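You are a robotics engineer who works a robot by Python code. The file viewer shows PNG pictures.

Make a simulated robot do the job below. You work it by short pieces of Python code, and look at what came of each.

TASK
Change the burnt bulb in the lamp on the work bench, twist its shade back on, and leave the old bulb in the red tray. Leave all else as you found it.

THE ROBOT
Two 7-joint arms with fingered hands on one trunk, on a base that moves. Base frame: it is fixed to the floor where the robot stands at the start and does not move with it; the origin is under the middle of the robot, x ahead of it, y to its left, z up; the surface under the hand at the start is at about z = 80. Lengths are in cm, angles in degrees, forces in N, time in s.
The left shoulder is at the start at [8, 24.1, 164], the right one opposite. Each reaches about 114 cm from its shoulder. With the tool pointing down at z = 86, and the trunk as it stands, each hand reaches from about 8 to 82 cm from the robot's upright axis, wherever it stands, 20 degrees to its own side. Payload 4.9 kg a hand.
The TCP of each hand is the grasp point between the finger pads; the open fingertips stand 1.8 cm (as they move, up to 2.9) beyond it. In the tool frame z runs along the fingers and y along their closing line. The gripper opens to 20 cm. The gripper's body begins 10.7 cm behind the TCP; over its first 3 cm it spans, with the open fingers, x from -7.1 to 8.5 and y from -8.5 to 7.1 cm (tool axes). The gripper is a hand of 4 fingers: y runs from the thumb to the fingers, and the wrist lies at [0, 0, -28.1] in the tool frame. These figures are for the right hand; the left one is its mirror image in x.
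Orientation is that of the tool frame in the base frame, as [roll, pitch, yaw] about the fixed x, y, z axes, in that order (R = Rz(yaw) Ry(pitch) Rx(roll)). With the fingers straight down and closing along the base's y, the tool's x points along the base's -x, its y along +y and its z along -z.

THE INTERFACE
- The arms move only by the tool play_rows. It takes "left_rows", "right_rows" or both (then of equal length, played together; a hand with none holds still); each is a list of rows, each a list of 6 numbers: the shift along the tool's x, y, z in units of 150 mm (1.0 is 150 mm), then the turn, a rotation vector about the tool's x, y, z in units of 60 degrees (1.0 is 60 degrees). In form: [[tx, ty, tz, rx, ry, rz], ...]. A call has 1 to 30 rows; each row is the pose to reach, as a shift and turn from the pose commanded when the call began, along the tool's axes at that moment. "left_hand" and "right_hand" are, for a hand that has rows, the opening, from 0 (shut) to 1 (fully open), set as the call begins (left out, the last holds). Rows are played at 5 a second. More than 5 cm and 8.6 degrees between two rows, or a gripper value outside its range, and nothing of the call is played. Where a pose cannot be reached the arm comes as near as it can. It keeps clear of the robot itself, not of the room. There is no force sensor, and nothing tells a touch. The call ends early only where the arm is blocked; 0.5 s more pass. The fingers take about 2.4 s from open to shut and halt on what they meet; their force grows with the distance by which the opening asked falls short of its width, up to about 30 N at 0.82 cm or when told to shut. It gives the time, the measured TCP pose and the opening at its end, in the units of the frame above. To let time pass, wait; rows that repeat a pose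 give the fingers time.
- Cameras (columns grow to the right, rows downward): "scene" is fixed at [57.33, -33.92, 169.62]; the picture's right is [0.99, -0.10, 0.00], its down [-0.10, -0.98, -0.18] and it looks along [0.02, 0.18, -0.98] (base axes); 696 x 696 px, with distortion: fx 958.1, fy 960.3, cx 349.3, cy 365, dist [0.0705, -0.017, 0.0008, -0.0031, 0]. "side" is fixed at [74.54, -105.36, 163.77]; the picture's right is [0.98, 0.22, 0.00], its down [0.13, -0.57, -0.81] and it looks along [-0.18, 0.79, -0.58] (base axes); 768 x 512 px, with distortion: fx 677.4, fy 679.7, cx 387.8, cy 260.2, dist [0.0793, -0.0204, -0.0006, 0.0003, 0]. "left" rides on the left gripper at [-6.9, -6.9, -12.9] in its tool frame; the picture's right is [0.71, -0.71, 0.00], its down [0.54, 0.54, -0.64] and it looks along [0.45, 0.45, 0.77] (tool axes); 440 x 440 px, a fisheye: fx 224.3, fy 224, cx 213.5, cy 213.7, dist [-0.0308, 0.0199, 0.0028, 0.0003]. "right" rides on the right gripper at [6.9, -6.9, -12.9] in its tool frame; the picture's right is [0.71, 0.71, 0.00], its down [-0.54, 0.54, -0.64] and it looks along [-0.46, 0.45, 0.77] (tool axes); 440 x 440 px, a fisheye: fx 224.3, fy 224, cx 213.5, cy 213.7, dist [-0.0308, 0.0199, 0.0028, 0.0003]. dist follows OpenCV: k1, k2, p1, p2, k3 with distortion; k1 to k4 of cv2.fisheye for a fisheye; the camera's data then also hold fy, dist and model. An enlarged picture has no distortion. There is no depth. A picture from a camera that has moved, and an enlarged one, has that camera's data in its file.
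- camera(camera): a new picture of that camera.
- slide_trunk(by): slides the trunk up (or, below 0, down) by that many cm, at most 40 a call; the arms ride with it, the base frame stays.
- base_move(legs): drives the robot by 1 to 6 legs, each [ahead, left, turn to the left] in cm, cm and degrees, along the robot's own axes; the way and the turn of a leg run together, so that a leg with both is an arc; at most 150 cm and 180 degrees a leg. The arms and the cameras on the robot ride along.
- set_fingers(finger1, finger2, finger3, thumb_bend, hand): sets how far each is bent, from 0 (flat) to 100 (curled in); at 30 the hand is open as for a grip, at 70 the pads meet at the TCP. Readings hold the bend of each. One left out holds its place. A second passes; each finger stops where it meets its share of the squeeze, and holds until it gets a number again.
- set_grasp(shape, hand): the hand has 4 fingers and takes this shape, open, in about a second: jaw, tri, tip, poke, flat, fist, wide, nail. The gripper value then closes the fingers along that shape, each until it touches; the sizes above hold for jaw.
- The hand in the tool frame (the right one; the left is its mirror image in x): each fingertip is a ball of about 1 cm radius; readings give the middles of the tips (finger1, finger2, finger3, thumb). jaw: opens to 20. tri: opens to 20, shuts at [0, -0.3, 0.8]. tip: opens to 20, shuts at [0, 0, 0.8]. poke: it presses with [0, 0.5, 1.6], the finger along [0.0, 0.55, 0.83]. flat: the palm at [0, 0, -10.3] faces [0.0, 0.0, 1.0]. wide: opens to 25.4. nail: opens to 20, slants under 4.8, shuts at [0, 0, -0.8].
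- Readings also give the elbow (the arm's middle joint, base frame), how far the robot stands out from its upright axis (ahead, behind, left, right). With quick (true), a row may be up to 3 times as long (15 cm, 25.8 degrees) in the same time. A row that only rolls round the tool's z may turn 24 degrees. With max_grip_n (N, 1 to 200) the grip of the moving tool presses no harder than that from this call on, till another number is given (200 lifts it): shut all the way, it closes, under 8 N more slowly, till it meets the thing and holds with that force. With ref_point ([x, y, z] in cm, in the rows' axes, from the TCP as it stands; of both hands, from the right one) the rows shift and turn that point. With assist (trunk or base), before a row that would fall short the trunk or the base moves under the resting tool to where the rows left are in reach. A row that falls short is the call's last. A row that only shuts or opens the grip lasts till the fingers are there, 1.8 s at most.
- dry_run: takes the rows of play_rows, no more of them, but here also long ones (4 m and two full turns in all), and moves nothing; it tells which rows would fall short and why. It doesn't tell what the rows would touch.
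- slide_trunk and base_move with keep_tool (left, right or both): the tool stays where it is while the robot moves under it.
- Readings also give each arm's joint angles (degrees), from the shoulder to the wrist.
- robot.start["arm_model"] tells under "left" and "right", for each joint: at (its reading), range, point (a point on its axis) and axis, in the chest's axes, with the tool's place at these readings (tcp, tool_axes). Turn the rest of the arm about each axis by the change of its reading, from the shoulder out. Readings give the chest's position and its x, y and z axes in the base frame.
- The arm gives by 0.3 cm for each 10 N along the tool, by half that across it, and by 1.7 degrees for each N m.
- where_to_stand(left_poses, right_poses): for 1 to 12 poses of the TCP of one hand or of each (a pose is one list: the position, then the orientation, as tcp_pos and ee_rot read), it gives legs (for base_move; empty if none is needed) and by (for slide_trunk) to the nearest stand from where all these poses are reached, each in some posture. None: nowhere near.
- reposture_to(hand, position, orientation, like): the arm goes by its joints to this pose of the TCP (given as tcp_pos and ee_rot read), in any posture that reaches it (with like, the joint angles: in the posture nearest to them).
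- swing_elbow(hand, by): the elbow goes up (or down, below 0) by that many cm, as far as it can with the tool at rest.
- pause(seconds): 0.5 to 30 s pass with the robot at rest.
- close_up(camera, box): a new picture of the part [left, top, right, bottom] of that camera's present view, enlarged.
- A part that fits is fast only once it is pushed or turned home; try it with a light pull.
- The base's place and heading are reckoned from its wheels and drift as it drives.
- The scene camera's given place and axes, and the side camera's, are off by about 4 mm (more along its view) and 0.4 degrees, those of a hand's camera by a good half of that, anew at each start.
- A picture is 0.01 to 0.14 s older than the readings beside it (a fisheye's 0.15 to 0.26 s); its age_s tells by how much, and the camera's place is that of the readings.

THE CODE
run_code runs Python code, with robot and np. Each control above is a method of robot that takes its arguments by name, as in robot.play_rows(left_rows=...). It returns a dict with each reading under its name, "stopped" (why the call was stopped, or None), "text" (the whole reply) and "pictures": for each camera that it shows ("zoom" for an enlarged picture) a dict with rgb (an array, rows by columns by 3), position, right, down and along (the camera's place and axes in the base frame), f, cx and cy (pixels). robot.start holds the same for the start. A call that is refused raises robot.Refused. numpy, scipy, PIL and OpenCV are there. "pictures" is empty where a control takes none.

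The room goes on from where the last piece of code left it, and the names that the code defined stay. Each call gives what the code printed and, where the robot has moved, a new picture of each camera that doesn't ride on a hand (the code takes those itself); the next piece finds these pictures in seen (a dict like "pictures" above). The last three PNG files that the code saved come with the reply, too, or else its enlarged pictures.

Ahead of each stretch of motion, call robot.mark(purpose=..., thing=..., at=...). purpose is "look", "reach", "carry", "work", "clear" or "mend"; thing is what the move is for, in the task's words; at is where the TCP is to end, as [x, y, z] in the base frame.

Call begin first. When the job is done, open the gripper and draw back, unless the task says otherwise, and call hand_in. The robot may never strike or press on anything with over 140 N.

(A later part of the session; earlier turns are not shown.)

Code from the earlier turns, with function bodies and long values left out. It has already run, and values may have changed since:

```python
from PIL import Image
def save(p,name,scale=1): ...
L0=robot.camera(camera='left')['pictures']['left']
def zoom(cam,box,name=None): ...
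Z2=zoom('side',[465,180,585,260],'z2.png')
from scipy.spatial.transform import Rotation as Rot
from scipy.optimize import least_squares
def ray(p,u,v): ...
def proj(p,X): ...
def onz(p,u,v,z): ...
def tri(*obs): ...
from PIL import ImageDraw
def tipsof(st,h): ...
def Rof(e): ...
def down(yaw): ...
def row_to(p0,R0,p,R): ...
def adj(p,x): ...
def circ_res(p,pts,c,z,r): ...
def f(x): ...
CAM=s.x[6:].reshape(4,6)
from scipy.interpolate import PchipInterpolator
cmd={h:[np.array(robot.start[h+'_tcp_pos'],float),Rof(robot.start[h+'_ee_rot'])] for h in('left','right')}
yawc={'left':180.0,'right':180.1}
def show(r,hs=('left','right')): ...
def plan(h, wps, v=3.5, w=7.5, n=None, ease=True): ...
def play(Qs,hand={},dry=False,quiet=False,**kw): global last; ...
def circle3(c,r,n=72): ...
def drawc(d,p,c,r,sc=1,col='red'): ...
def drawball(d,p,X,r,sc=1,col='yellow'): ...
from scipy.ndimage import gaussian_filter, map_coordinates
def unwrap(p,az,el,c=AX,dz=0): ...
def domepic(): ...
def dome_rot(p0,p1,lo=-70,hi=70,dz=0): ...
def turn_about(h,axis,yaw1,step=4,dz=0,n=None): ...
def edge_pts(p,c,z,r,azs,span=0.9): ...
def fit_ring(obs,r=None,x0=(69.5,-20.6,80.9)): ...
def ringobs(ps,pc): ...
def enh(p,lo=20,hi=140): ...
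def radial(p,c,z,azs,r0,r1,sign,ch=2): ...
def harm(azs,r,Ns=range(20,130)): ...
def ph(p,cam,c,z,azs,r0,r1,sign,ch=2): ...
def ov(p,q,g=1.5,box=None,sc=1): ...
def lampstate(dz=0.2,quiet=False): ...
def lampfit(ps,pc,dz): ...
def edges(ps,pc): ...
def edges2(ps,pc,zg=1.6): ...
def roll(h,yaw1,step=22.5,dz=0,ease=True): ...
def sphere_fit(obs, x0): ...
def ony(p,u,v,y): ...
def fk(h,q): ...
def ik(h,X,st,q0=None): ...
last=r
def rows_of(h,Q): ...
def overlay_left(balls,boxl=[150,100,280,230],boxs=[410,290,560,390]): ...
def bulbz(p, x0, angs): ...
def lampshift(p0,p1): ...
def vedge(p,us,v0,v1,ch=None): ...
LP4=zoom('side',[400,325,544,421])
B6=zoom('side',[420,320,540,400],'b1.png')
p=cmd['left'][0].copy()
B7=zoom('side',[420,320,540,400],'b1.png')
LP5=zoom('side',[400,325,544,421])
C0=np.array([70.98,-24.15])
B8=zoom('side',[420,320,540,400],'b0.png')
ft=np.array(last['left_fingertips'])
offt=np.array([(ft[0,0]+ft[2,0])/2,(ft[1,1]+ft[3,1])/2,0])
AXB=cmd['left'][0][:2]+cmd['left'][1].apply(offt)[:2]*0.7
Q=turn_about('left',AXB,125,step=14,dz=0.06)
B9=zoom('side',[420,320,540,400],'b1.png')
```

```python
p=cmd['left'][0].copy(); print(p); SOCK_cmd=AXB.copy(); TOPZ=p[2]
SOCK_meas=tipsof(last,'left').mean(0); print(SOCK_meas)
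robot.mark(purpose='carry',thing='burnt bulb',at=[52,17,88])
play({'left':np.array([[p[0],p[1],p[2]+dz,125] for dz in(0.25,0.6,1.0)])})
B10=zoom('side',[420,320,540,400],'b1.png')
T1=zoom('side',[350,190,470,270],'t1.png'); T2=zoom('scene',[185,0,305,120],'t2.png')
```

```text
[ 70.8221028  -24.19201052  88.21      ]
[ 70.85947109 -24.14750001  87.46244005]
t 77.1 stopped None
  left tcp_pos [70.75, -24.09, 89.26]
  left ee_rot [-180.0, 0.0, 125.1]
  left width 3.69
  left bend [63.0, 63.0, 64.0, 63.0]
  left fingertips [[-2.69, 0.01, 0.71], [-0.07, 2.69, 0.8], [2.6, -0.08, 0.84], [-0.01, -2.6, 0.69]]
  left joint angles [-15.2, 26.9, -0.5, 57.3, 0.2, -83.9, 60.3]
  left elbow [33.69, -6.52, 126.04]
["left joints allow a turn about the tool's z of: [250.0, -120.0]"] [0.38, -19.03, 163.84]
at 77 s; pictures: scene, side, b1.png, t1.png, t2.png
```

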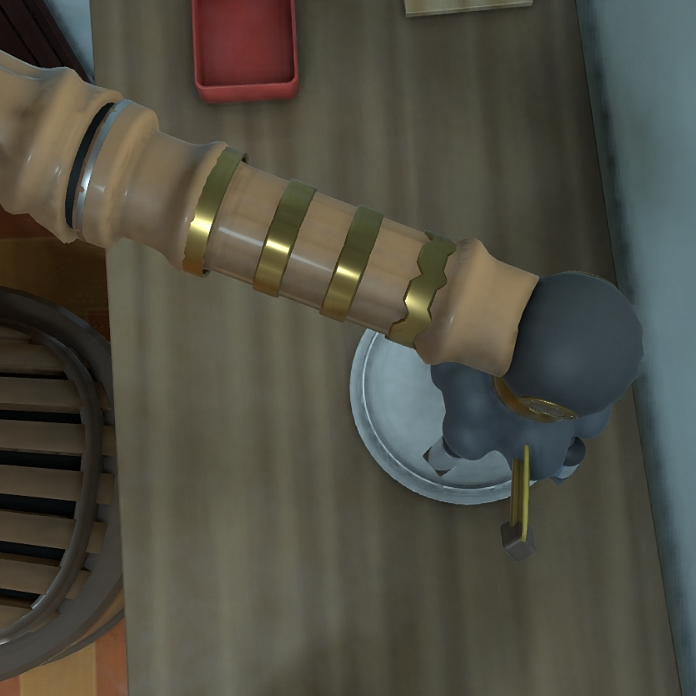

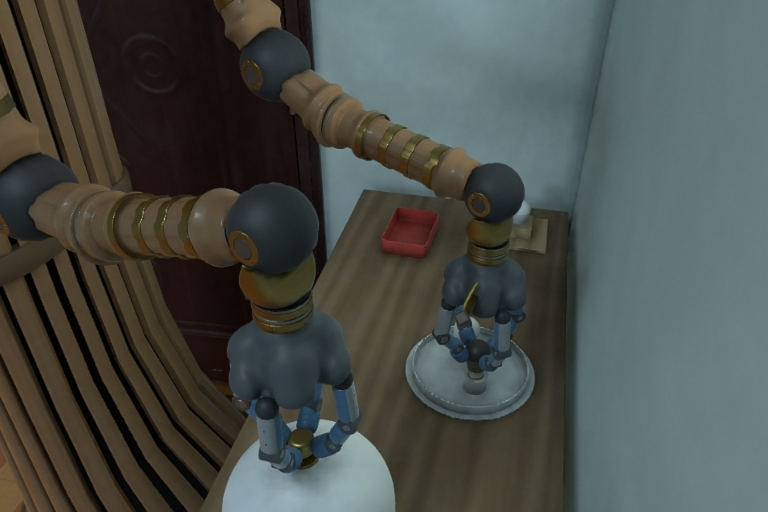

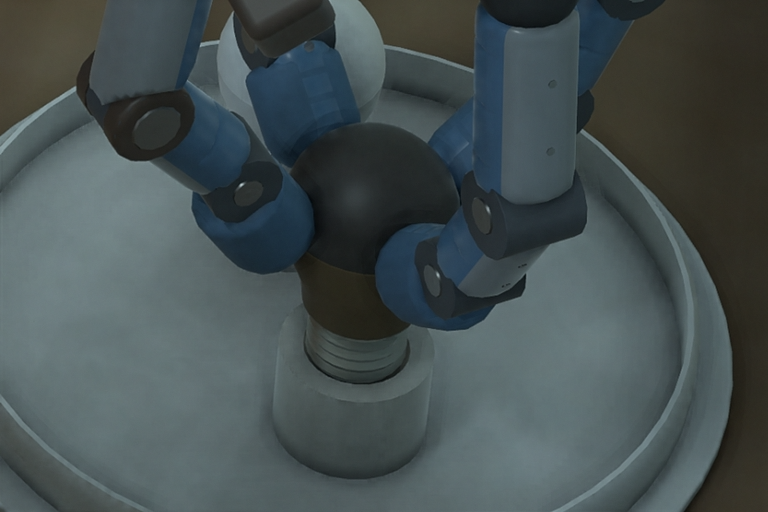

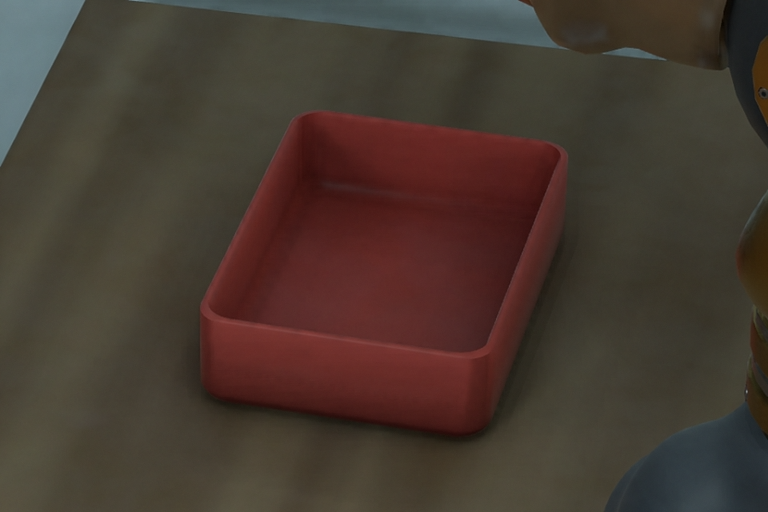

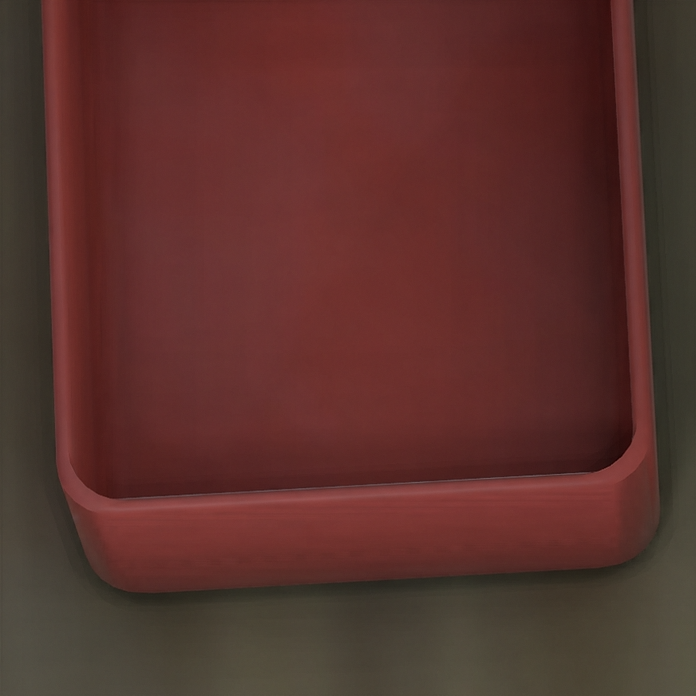

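```python
a,b=adj(T1,CAM[0]),adj(T2,CAM[1])
print('rim nl',tri((a,198,316),(b,65,505)),'nr',tri((a,484,357),(b,645,475)))
print('with L0',tri((a,198,316),(b,65,505),(L0,238,177.5)),tri((a,484,357),(b,645,475),(L0,204,140.5)))
print('far',tri((a,300,111),(L0,189,217)),tri((a,567,145),(L0,152.5,189.5)))
print('bottom',tri((a,200,399),(b,97,595)),tri((a,484,440),(b,662,563)))
for z in(84,84.5): print(z,[onz(a,*q,z).round(1) for q in[(198,316),(484,357),(567,145),(300,111)]])
N1=zoom('side',[460,180,580,260],'n1.png')
print('new bulb r by distance');
p=adj(Z2,CAM[0]); x,e=sphere_fit([(p,np.arange(175,366,5))],[74.8,23,87.5,2.2]); o=p['position']; NEW=o+(x[:3]-o)*2.206/x[3]; print(x,e,NEW)
print('board',[onz(p,*q,81.6).round(1) for q in[(128,405),(518,453),(533,252),(167,210)]])
for z in(84,84.5,85): print('block',z,np.mean([onz(p,*q,z) for q in[(249,297),(427,319),(437,228),(264,208)]],0).round(2))
```

```text
rim nl (array([46.83, 10.15, 84.51]), [0.11, 0.11]) nr (array([56.42,  9.64, 84.68]), [0.08, 0.08])
with L0 (array([47.04, 10.14, 84.23]), [0.41, 0.21, 0.6]) (array([56.69,  9.12, 84.99]), [0.27, 0.4, 0.58])
far (array([47.57, 23.12, 84.62]), [0.29, 0.29]) (array([57.2 , 22.52, 85.  ]), [0.29, 0.29])
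bottom (array([46.87, 10.14, 81.2 ]), [0.1, 0.1]) (array([56.53,  9.67, 81.39]), [0.08, 0.08])
84 [array([46.5, 10.9, 84. ]), array([56.2, 10.6, 84. ]), array([56.7, 24.3, 84. ]), array([47.1, 24.4, 84. ])]
84.5 [array([46.7, 10.1, 84.5]), array([56.3,  9.9, 84.5]), array([56.8, 23.4, 84.5]), array([47.2, 23.6, 84.5])]
new bulb r by distance
numpy/_core/fromnumeric.py:3860: RuntimeWarning: Mean of empty slice.
  return _methods._mean(a, axis=axis, dtype=dtype,
numpy/_core/_methods.py:144: RuntimeWarning: invalid value encountered in scalar divide
  ret = ret.dtype.type(ret / rcount)
code48:10: RuntimeWarning: divide by zero encountered in divide
  p=adj(Z2,CAM[0]); x,e=sphere_fit([(p,np.arange(175,366,5))],[74.8,23,87.5,2.2]); o=p['position']; NEW=o+(x[:3]-o)*2.206/x[3]; print(x,e,NEW)
[  74.383 -105.116  163.636    0.   ] nan [inf inf inf]
board [array([67.9, 17.9, 81.6]), array([80.8, 17.9, 81.6]), array([80.8, 30.8, 81.6]), array([67.9, 30.7, 81.6])]
block 84 [74.34 24.66 84.  ]
block 84.5 [74.34 23.85 84.5 ]
block 85 [74.34 23.03 85.  ]
at 77 s; pictures: n1.png
```

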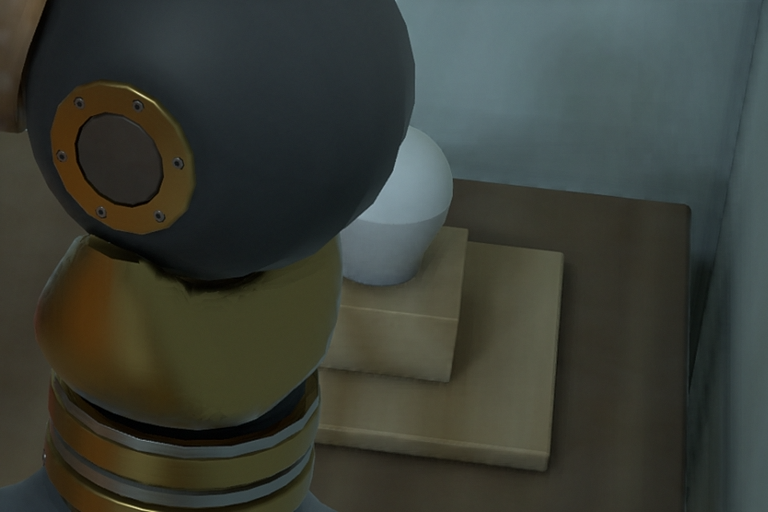

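```python
tiltc={'left':0.0,'right':0.0}
def ori(q): return Rot.from_euler('x',q[4] if len(q)>4 else 0,degrees=True)*down(q[3])
def plan5(h,wps,v=3.5,w=7.5,ease=True):
    P=np.array([list(cmd[h][0])+[yawc[h],tiltc[h]]]+[list(q) for q in wps],float)
    def cost(D): return np.maximum(np.maximum(np.linalg.norm(D[:,:3],axis=1)/v,np.linalg.norm(D[:,3:],axis=1)/w),1e-6)
    s=np.r_[0,np.cumsum(cost(np.diff(P,axis=0)))]; I=PchipInterpolator(s,P)
    ss=np.linspace(0,s[-1],400); d=np.r_[0,np.cumsum(cost(np.diff(I(ss),axis=0)))]
    n=max(1,int(np.ceil(d[-1]))+(2 if ease and d[-1]>1.5 else 0)); wt=np.ones(n)
    if ease and n>=4: wt[0]=wt[-1]=.35; wt[1]=wt[-2]=.75
    return I(np.interp(np.cumsum(wt)/wt.sum()*d[-1],d,ss))
def rows_of(h,Q):
    out=[];prev=np.zeros(3)
    for q in Q:
        r=np.array(row_to(cmd[h][0],cmd[h][1],q[:3],ori(q))); v=r[3:]*60; a=np.linalg.norm(v)
        if a>1e-6: v=min([v,v*(a-360)/a,v*(a+360)/a],key=lambda w:np.linalg.norm(w-prev))
        else: v=np.array([0,0,360.*round(prev[2]/360)])
        prev=v; out.append([float(x) for x in list(r[:3])+list(v/60)])
    return out
def play(Qs,hand={},dry=False,quiet=False,**kw):
    global last
    a={h+'_rows':rows_of(h,Q) for h,Q in Qs.items()}
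    if dry: r=robot.dry_run(**a); print(r['text']); return r
    for h,o in hand.items(): a[h+'_hand']=o
    r=robot.play_rows(**a,**kw); last=r
    for h,Q in Qs.items():
        q=Q[-1]; cmd[h]=[np.array(q[:3],float),ori(q)]; yawc[h]=float(q[3]); tiltc[h]=float(q[4]) if len(q)>4 else 0.
    if not quiet or r['stopped']: show(r,list(Qs))
    return r
p=cmd['left'][0]
Q=plan5('left',[[p[0],p[1],94.0,125,0],[68.5,-20,97.5,138,1],[59,-1,96.5,188,15],[51.9,16.8,90,225,30]],v=3.6,w=8); print(Q.round(1))
r=play({'left':Q},dry=True)
if 'every row is in reach' in r['text']:
    robot.mark(purpose='carry',thing='burnt bulb',at=[51.9,16.8,87])
    play({'left':Q})
    T3=zoom('side',[350,170,470,270],'t1.png'); L4=robot.camera(camera='left')['pictures']['left']; T4=zoom('left',[130,110,300,280]); Image.fromarray(T4['rgb']).resize((880,880),Image.LANCZOS).save('t2.png')
    N1=zoom('side',[460,180,580,260],'n1.png')
```

```text
[[ 7.080e+01 -2.420e+01  9.040e+01  1.250e+02  0.000e+00]
 [ 7.080e+01 -2.420e+01  9.300e+01  1.250e+02  0.000e+00]
 [ 7.020e+01 -2.310e+01  9.590e+01  1.285e+02  2.000e-01]
 [ 6.890e+01 -2.070e+01  9.740e+01  1.360e+02  8.000e-01]
 [ 6.750e+01 -1.810e+01  9.750e+01  1.435e+02  1.800e+00]
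 [ 6.610e+01 -1.540e+01  9.740e+01  1.510e+02  3.300e+00]
 [ 6.470e+01 -1.280e+01  9.730e+01  1.583e+02  5.200e+00]
 [ 6.330e+01 -1.000e+01  9.720e+01  1.656e+02  7.400e+00]
 [ 6.190e+01 -7.300e+00  9.700e+01  1.727e+02  9.700e+00]
 [ 6.060e+01 -4.400e+00  9.680e+01  1.799e+02  1.220e+01]
 [ 5.920e+01 -1.400e+00  9.650e+01  1.871e+02  1.470e+01]
 [ 5.780e+01  1.700e+00  9.610e+01  1.941e+02  1.710e+01]
 [ 5.650e+01  4.700e+00  9.530e+01  2.009e+02  1.960e+01]
 [ 5.530e+01  7.700e+00  9.420e+01  2.072e+02  2.210e+01]
 [ 5.420e+01  1.070e+01  9.290e+01  2.132e+02  2.470e+01]
 [ 5.310e+01  1.360e+01  9.160e+01  2.190e+02  2.720e+01]
 [ 5.230e+01  1.580e+01  9.050e+01  2.231e+02  2.910e+01]
 [ 5.190e+01  1.680e+01  9.000e+01  2.250e+02  3.000e+01]]
every row is in reach
left fingertips at the last pose, as now bent (base frame): [[53.7, 19.0, 90.3], [49.9, 19.0, 90.2], [50.0, 15.7, 88.3], [53.6, 15.7, 88.4]]
t 81.2 stopped None
  left tcp_pos [51.7, 17.21, 89.9]
  left ee_rot [157.7, 20.6, -139.1]
  left width 3.69
  left bend [63.0, 63.0, 64.0, 63.0]
  left fingertips [[-2.69, 0.01, 0.71], [-0.07, 2.69, 0.8], [2.49, -0.11, 0.66], [-0.01, -2.6, 0.69]]
  left joint angles [-4.2, -7.5, 11.6, 96.5, -28.4, -90.3, 137.5]
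  left elbow [10.22, 4.68, 119.28]
["left joints allow a turn about the tool's z of: [310.0, -30.0]"] [0.28, -18.99, 163.81]
at 81 s; pictures: scene, side, t1.png, t2.png, n1.png
```

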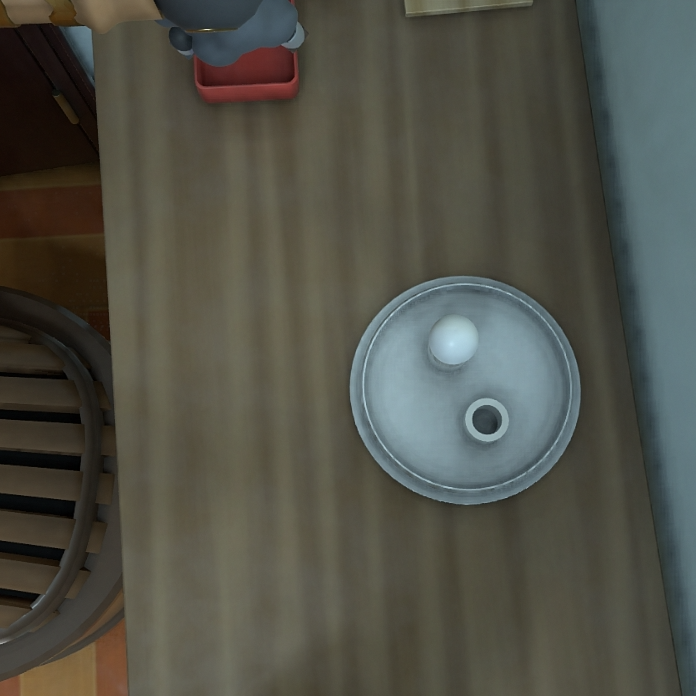

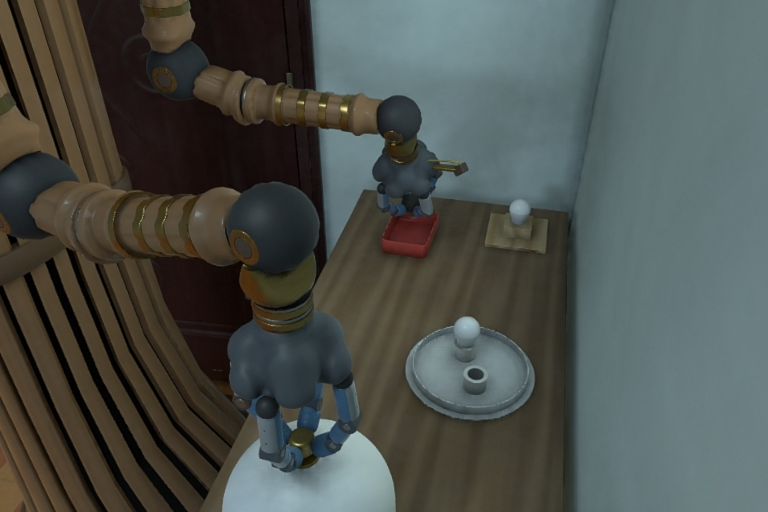

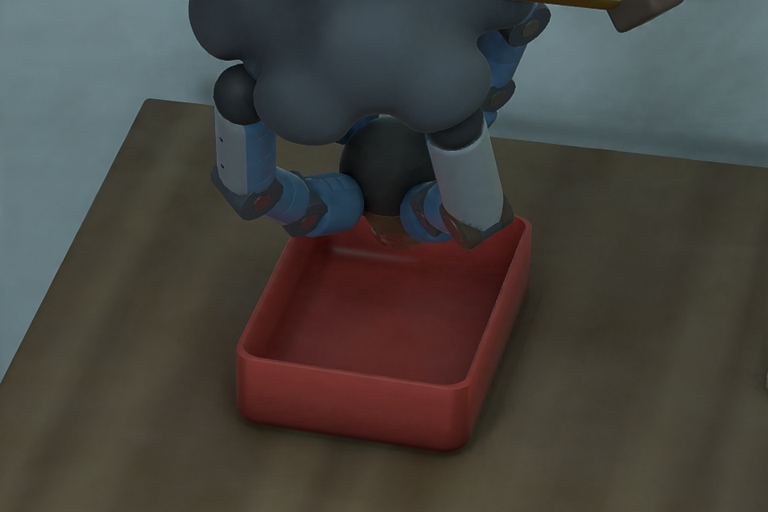

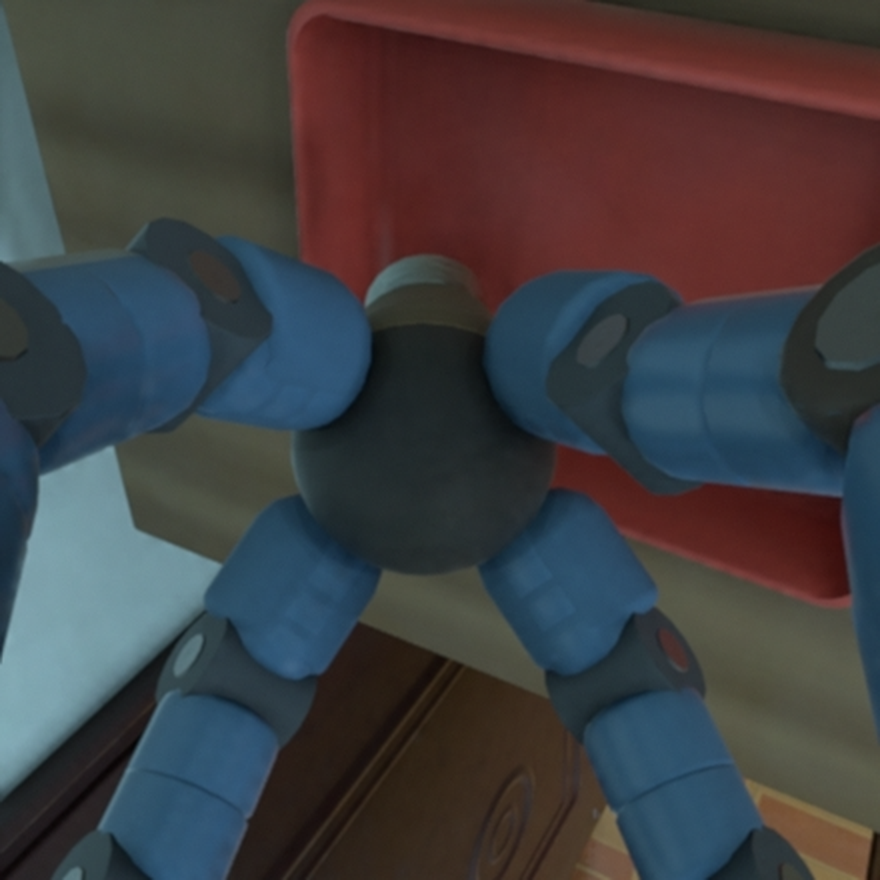

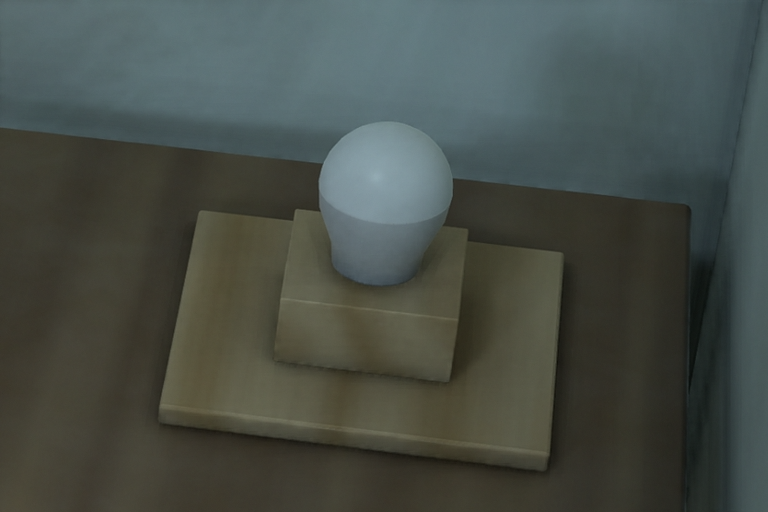

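```python
Rl=Rof(last['left_ee_rot']); tcp=np.array(last['left_tcp_pos'])
T5=zoom('side',[350,190,470,270])
im=Image.fromarray(L4['rgb']).resize((1320,1320),Image.LANCZOS); d=ImageDraw.Draw(im)
def poly(d,p,X,sc,col): 
    X=np.array(X,float); X=np.vstack([np.linspace(a,b,10) for a,b in zip(X,np.roll(X,-1,0))]); d.line([tuple(q) for q in (proj(p,X)+.5)*sc],fill=col)
rim=np.array([[46.83,10.15,84.2],[56.42,9.64,84.2],[57.0,22.9,84.2],[47.4,23.4,84.2]])
poly(d,L4,rim,3,'yellow'); fl_=rim.copy(); fl_[:,2]=81; poly(d,L4,fl_,3,'cyan')
im.crop((250,150,1150,900)).save('a.png')
for L in(4.5,5,5.5,6):
    c=tcp+Rl.apply(circle3([0,0,0.75+L],1.3)); print(L,(proj(T4,c)*2).min(0).round(),(proj(T5,c)).max(0).round())
c=tcp+Rl.apply([0,0,.75]); print('ball',c,proj(T4,c)*2,proj(adj(T5,CAM[0]),c))
enh(T5,5,110).crop((230,0,600,330)).resize((1110,990),Image.BICUBIC).save('b.png')
print(tri((adj(T1,CAM[0]),567,145),(T4,294/2,5/2)))
```

```text
4.5 [370. 277.] [430. 183.]
5 [371. 266.] [431. 190.]
5.5 [372. 255.] [432. 197.]
6 [373. 245.] [433. 204.]
ball [51.69820414 17.58496195 89.25046147] [[435.79879443 467.6009221 ]] [[393.81189758  95.20373608]]
(array([56.98, 23.43, 84.45]), [0.19, 0.19])
at 81 s; pictures: a.png, b.png
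```

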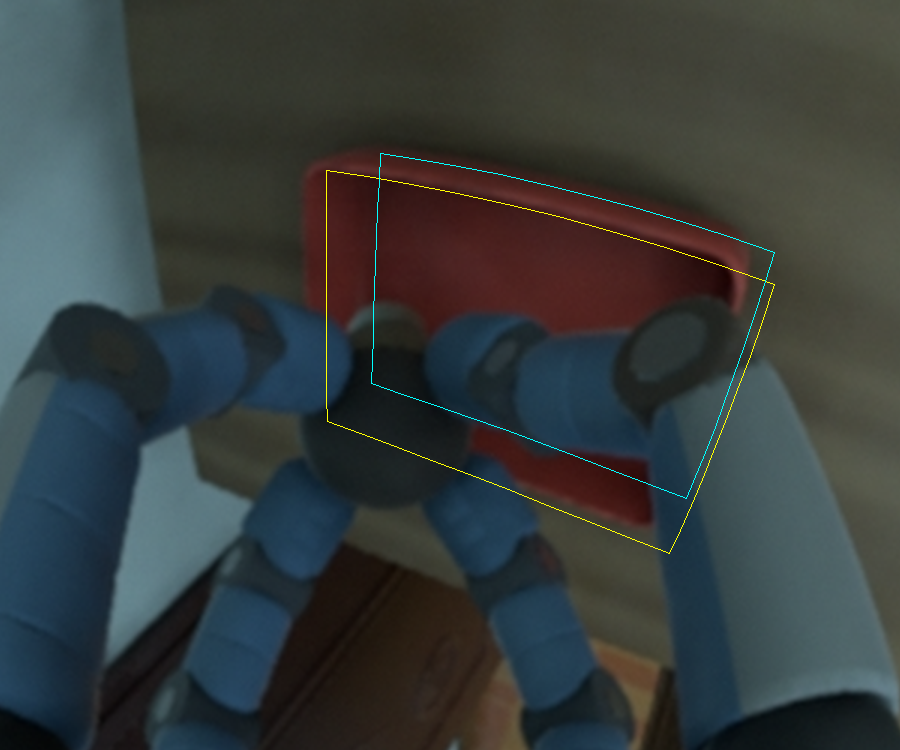

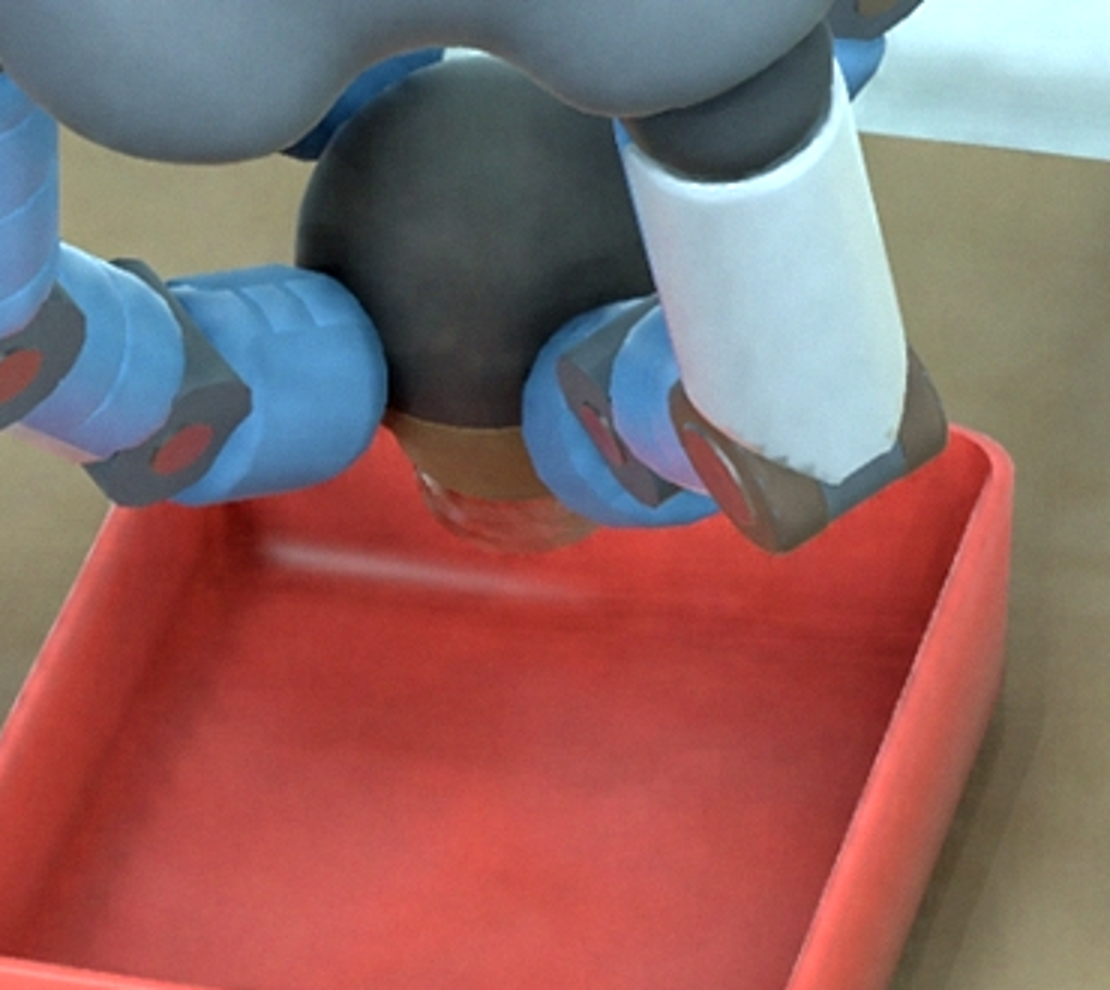

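```python
Q=plan5('left',[[52.15,16.8,86.35,225,30]],v=1.5)
play({'left':Q})
T6=zoom('side',[350,190,470,270]); enh(T6,5,110).save('b.png')
T7=zoom('left',[130,110,300,280]); ov(T4,T7,2.2,None,2).save('a.png')
L5=robot.camera(camera='left')['pictures']['left']; save(L5,'l.png',2)
```

```text
t 82.7 stopped None
  left tcp_pos [51.95, 17.09, 86.47]
  left ee_rot [157.5, 20.7, -139.3]
  left width 3.67
  left bend [63.0, 63.0, 64.0, 63.0]
  left fingertips [[-2.69, 0.01, 0.71], [-0.07, 2.69, 0.8], [2.51, -0.08, 0.65], [-0.01, -2.6, 0.69]]
  left joint angles [-4.1, -6.4, 11.4, 90.5, -28.9, -86.1, 139.9]
  left elbow [10.89, 4.54, 118.96]
["left joints allow a turn about the tool's z of: [310.0, -30.0]"] [0.26, -19.03, 163.82]
at 83 s; pictures: scene, side, b.png, a.png, l.png
```

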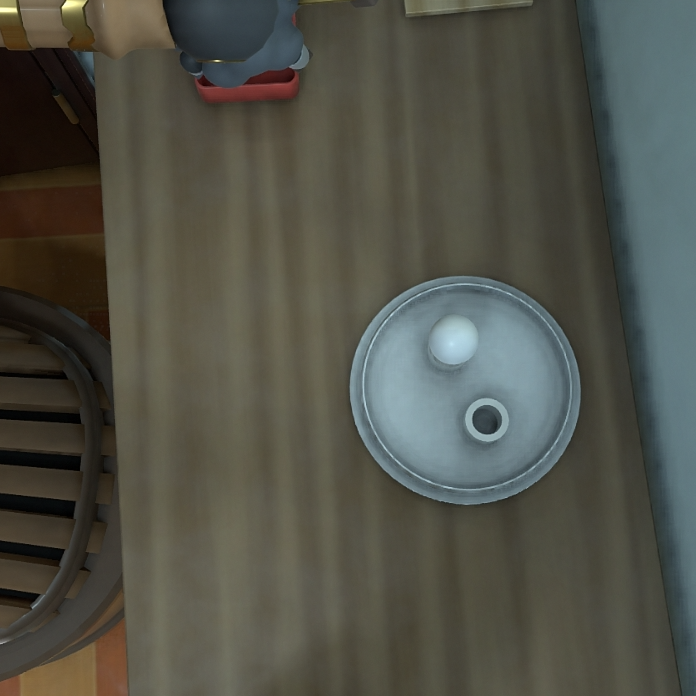

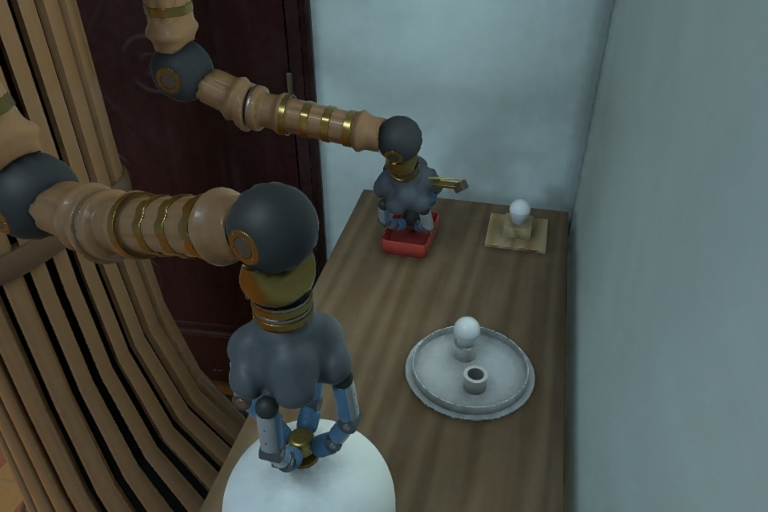

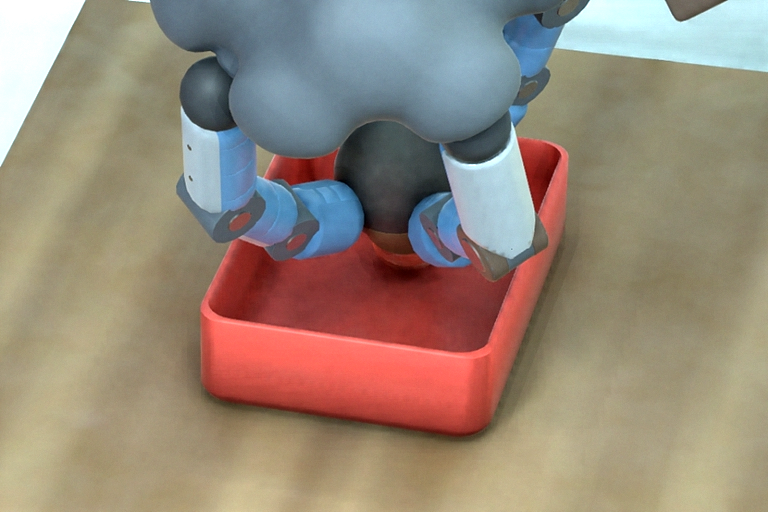

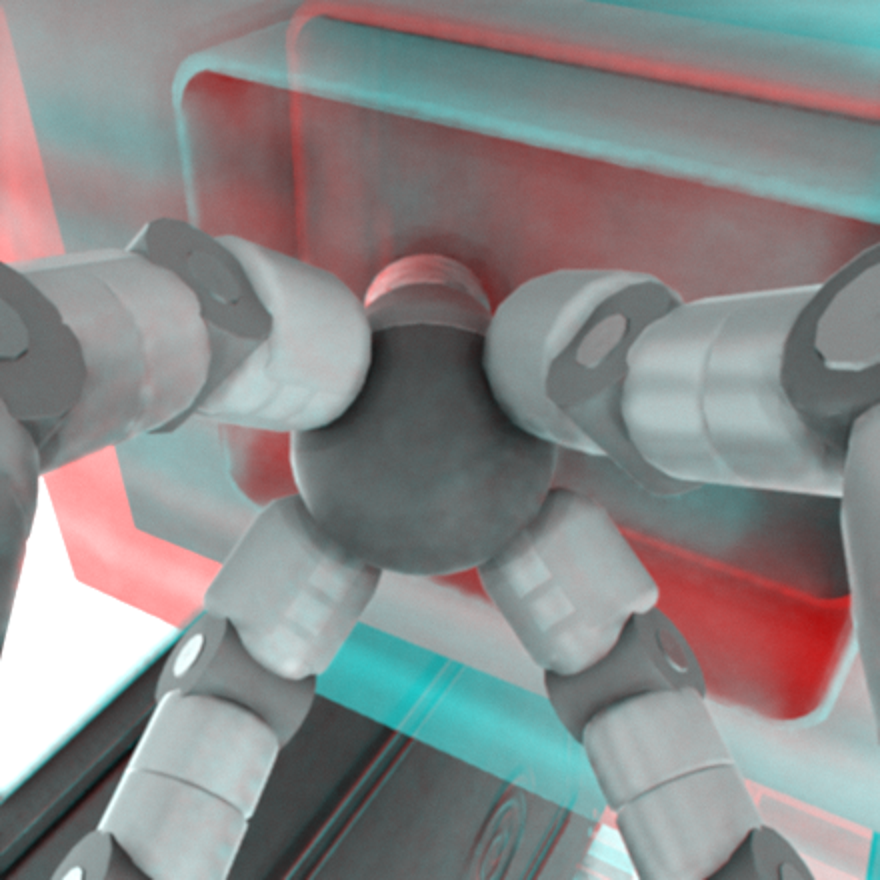

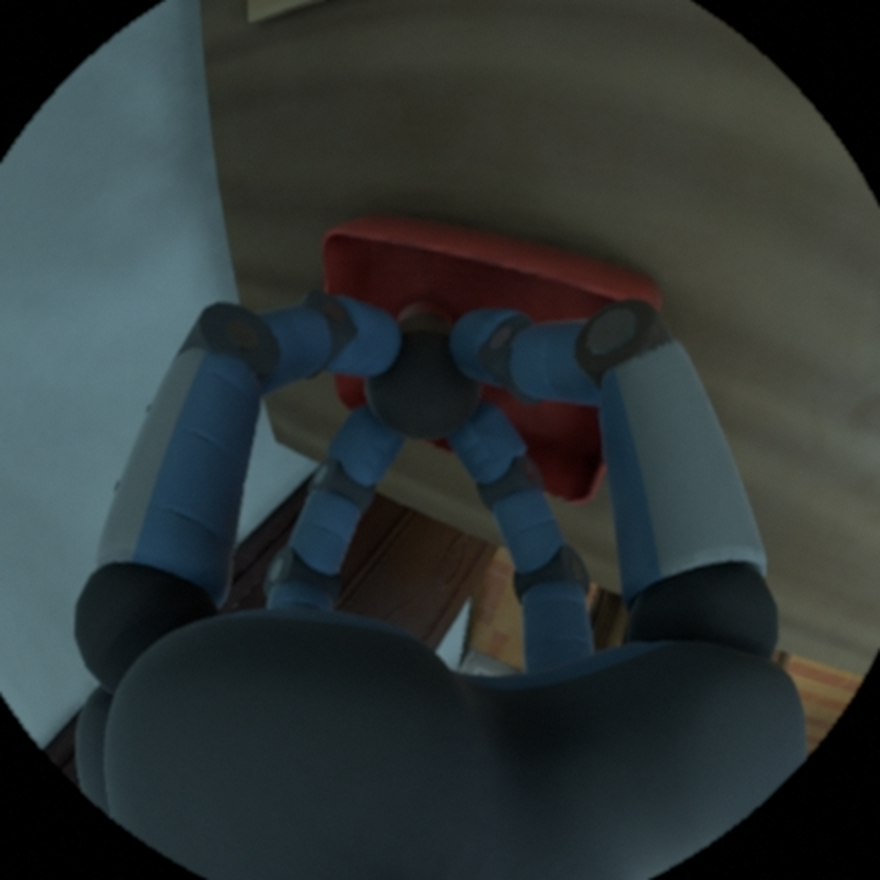

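```python
robot.mark(purpose='clear',thing='burnt bulb',at=[52.1,16.8,86.2])
play({'left':np.array([[52.15,16.8,86.2,225,30]])},hand={'left':0.31})
T8=zoom('side',[350,190,470,270]); enh(T8,5,110).save('b.png')
L6=robot.camera(camera='left')['pictures']['left']; enh(L6,0,120).resize((880,880),Image.LANCZOS).save('l.png')
```

```text
t 83.5 stopped None
  left tcp_pos [52.13, 17.02, 86.0]
  left ee_rot [157.5, 20.7, -139.3]
  left width 4.37
  left bend [62.0, 61.0, 62.0, 61.0]
  left fingertips [[-3.11, 0.0, 0.77], [-0.02, 3.11, 0.76], [2.88, -0.03, 0.8], [-0.05, -3.02, 0.67]]
  left joint angles [-4.1, -6.3, 11.4, 90.1, -28.9, -85.7, 140.1]
  left elbow [10.89, 4.54, 118.96]
["left joints allow a turn about the tool's z of: [310.0, -30.0]"] [0.32, -19.0, 163.8]
at 84 s; pictures: scene, side, b.png, l.png
```

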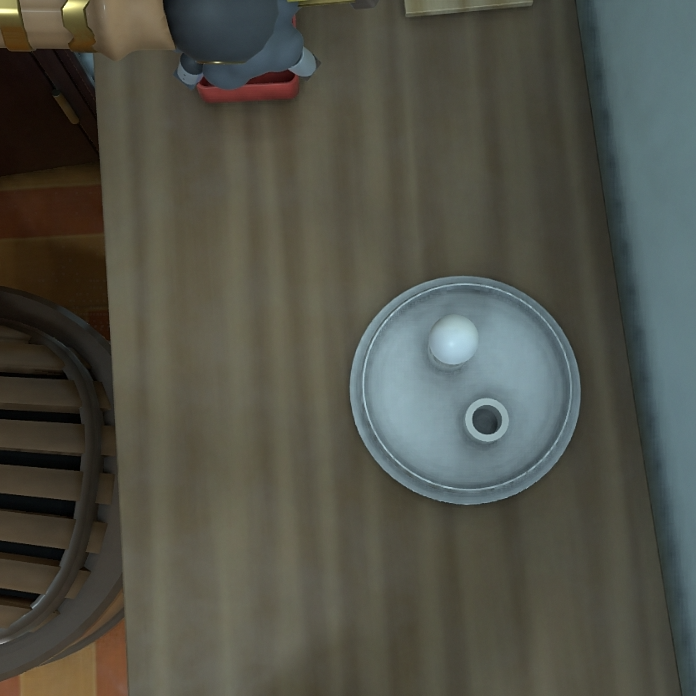

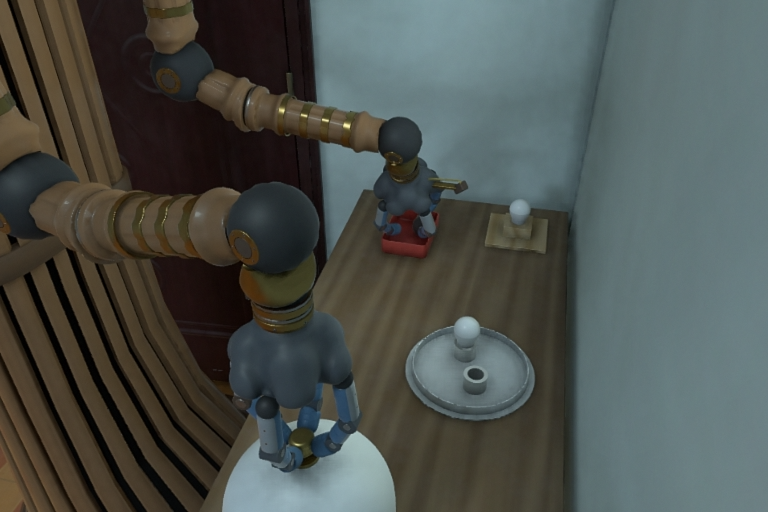

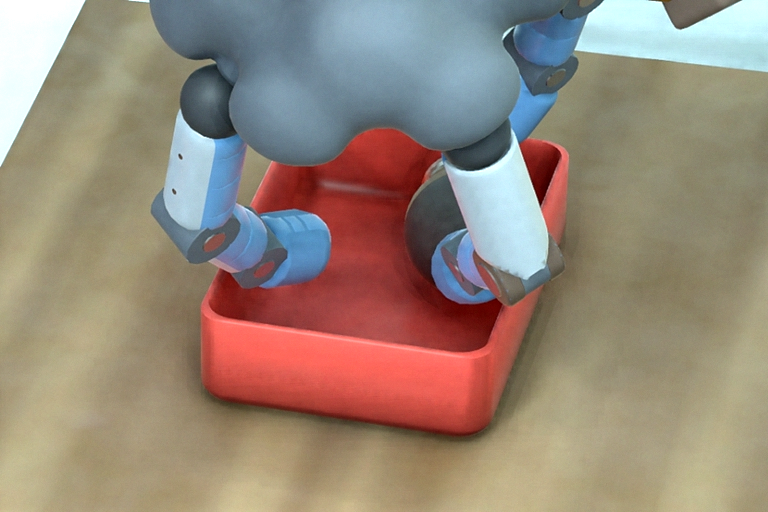

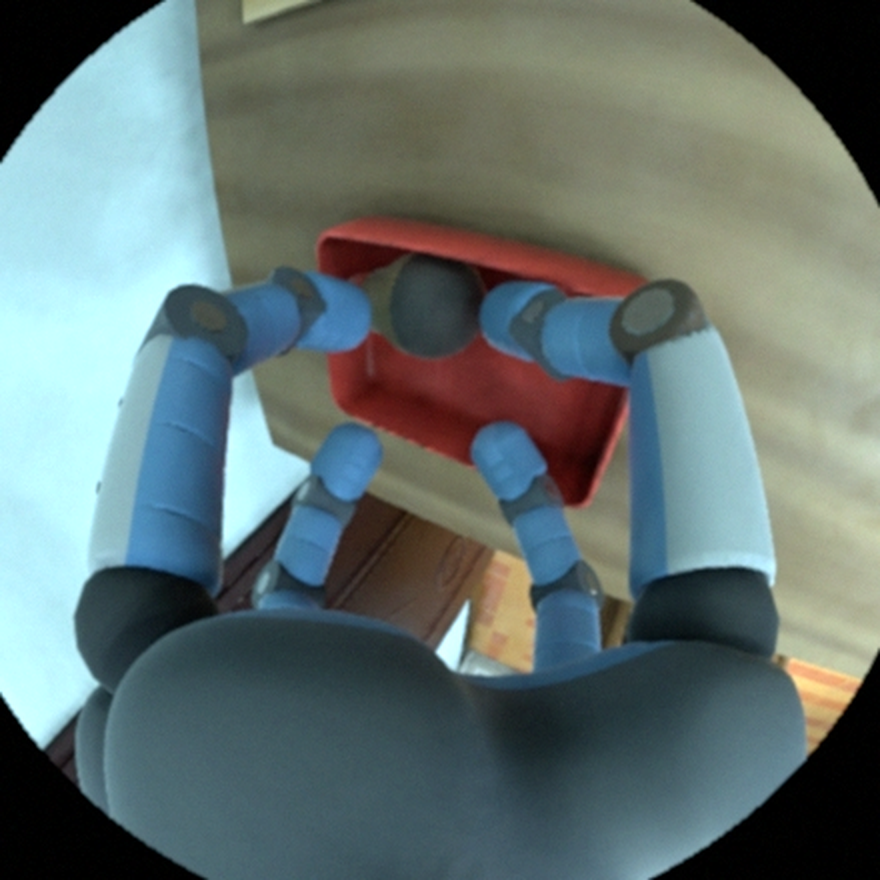

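```python
def sphere_fixed(p,x0,angs,r=2.206):
    x=np.array(x0,float); g=gaussian_filter(p['rgb'].astype(float),(0.8,0.8,0)); o=np.array(p['position'])
    for it in range(3):
        a=x-o; a/=np.linalg.norm(a); e1=np.array(p['right'])-a*(a@p['right']); e1/=np.linalg.norm(e1); e2=np.cross(a,e1); rays=[]
        for t in np.radians(angs):
            w=[.5,.2,.12][it]; rr=np.linspace(r-w,r+w,81); q=proj(p,x+np.outer(rr,np.cos(t)*e1+np.sin(t)*e2))
            v=np.stack([map_coordinates(g[...,c],[q[:,1],q[:,0]],order=1) for c in range(3)],1)
            rays.append(ray(p,*q[np.argmax(np.linalg.norm(np.gradient(gaussian_filter(v,(2,0)),axis=0),axis=1))]))
        s=least_squares(lambda y:[np.linalg.norm(np.cross(y-o,d))-r for o,d in rays],x,loss='soft_l1',f_scale=.02); x=s.x
    return x.round(2)
p=adj(N1,CAM[0]); x0=onz(p,386,188,87.3); print(x0,sphere_fixed(p,x0,np.arange(170,371,4)))
print([onz(p,386,188,z).round(2) for z in(86.5,87,87.5)])
Q=plan5('left',[[52.3,16.3,90.5,224,29],[60,18,95.5,208,19],[74.4,23.4,94.5,180,0]],v=3.3,w=7.5); print(Q.round(1).tolist())
r=play({'left':Q},dry=True)
if 'every row is in reach' in r['text']:
    robot.mark(purpose='reach',thing='new bulb',at=[74.4,23.4,87.7])
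    play({'left':Q})
    N2,N3=overlay_left([onz(p,386,188,87.0)],boxs=[450,160,590,253])
    L7=robot.camera(camera='left')['pictures']['left']; save(L7,'l.png',2)
```

```text
[74.34628058 24.09856595 87.3       ] [74.31 23.1  87.91]
[array([74.35, 25.45, 86.5 ]), array([74.35, 24.61, 87.  ]), array([74.35, 23.76, 87.5 ])]
[[52.2, 16.6, 87.3, 224.9, 29.9], [52.2, 16.3, 89.7, 224.3, 29.3], [53.5, 16.5, 92.5, 221.1, 27.1], [56.1, 17.1, 94.4, 215.8, 23.8], [59.1, 17.8, 95.4, 209.9, 20.2], [62.1, 18.6, 95.5, 203.7, 16.2], [65.2, 19.6, 95.4, 197.7, 12.2], [68.2, 20.8, 95.3, 191.8, 8.2], [71.2, 22.0, 95.0, 186.1, 4.3], [73.4, 22.9, 94.7, 181.9, 1.4], [74.4, 23.4, 94.5, 180.0, 0.0]]
every row is in reach
left fingertips at the last pose, as now bent (base frame): [[78.4, 23.6, 93.6], [74.3, 27.7, 93.6], [70.3, 23.6, 93.6], [74.3, 19.6, 93.6]]
t 86.8 stopped None
  left tcp_pos [74.2, 23.67, 94.32]
  left ee_rot [-179.7, 0.0, -179.8]
  left width 6.19
  left bend [57.0, 58.0, 58.0, 58.0]
  left fingertips [[-4.13, 0.01, 0.82], [0.0, 4.08, 0.75], [4.14, -0.01, 0.83], [-0.01, -4.13, 0.84]]
  left joint angles [15.5, 27.6, 20.5, 64.8, -9.0, -90.8, 65.8]
  left elbow [35.66, 7.55, 126.4]
["left joints allow a turn about the tool's z of: [250.0, -120.0]"] [0.45, -18.91, 163.98]
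at 87 s; pictures: scene, side, a.png, b.png, l.png
```

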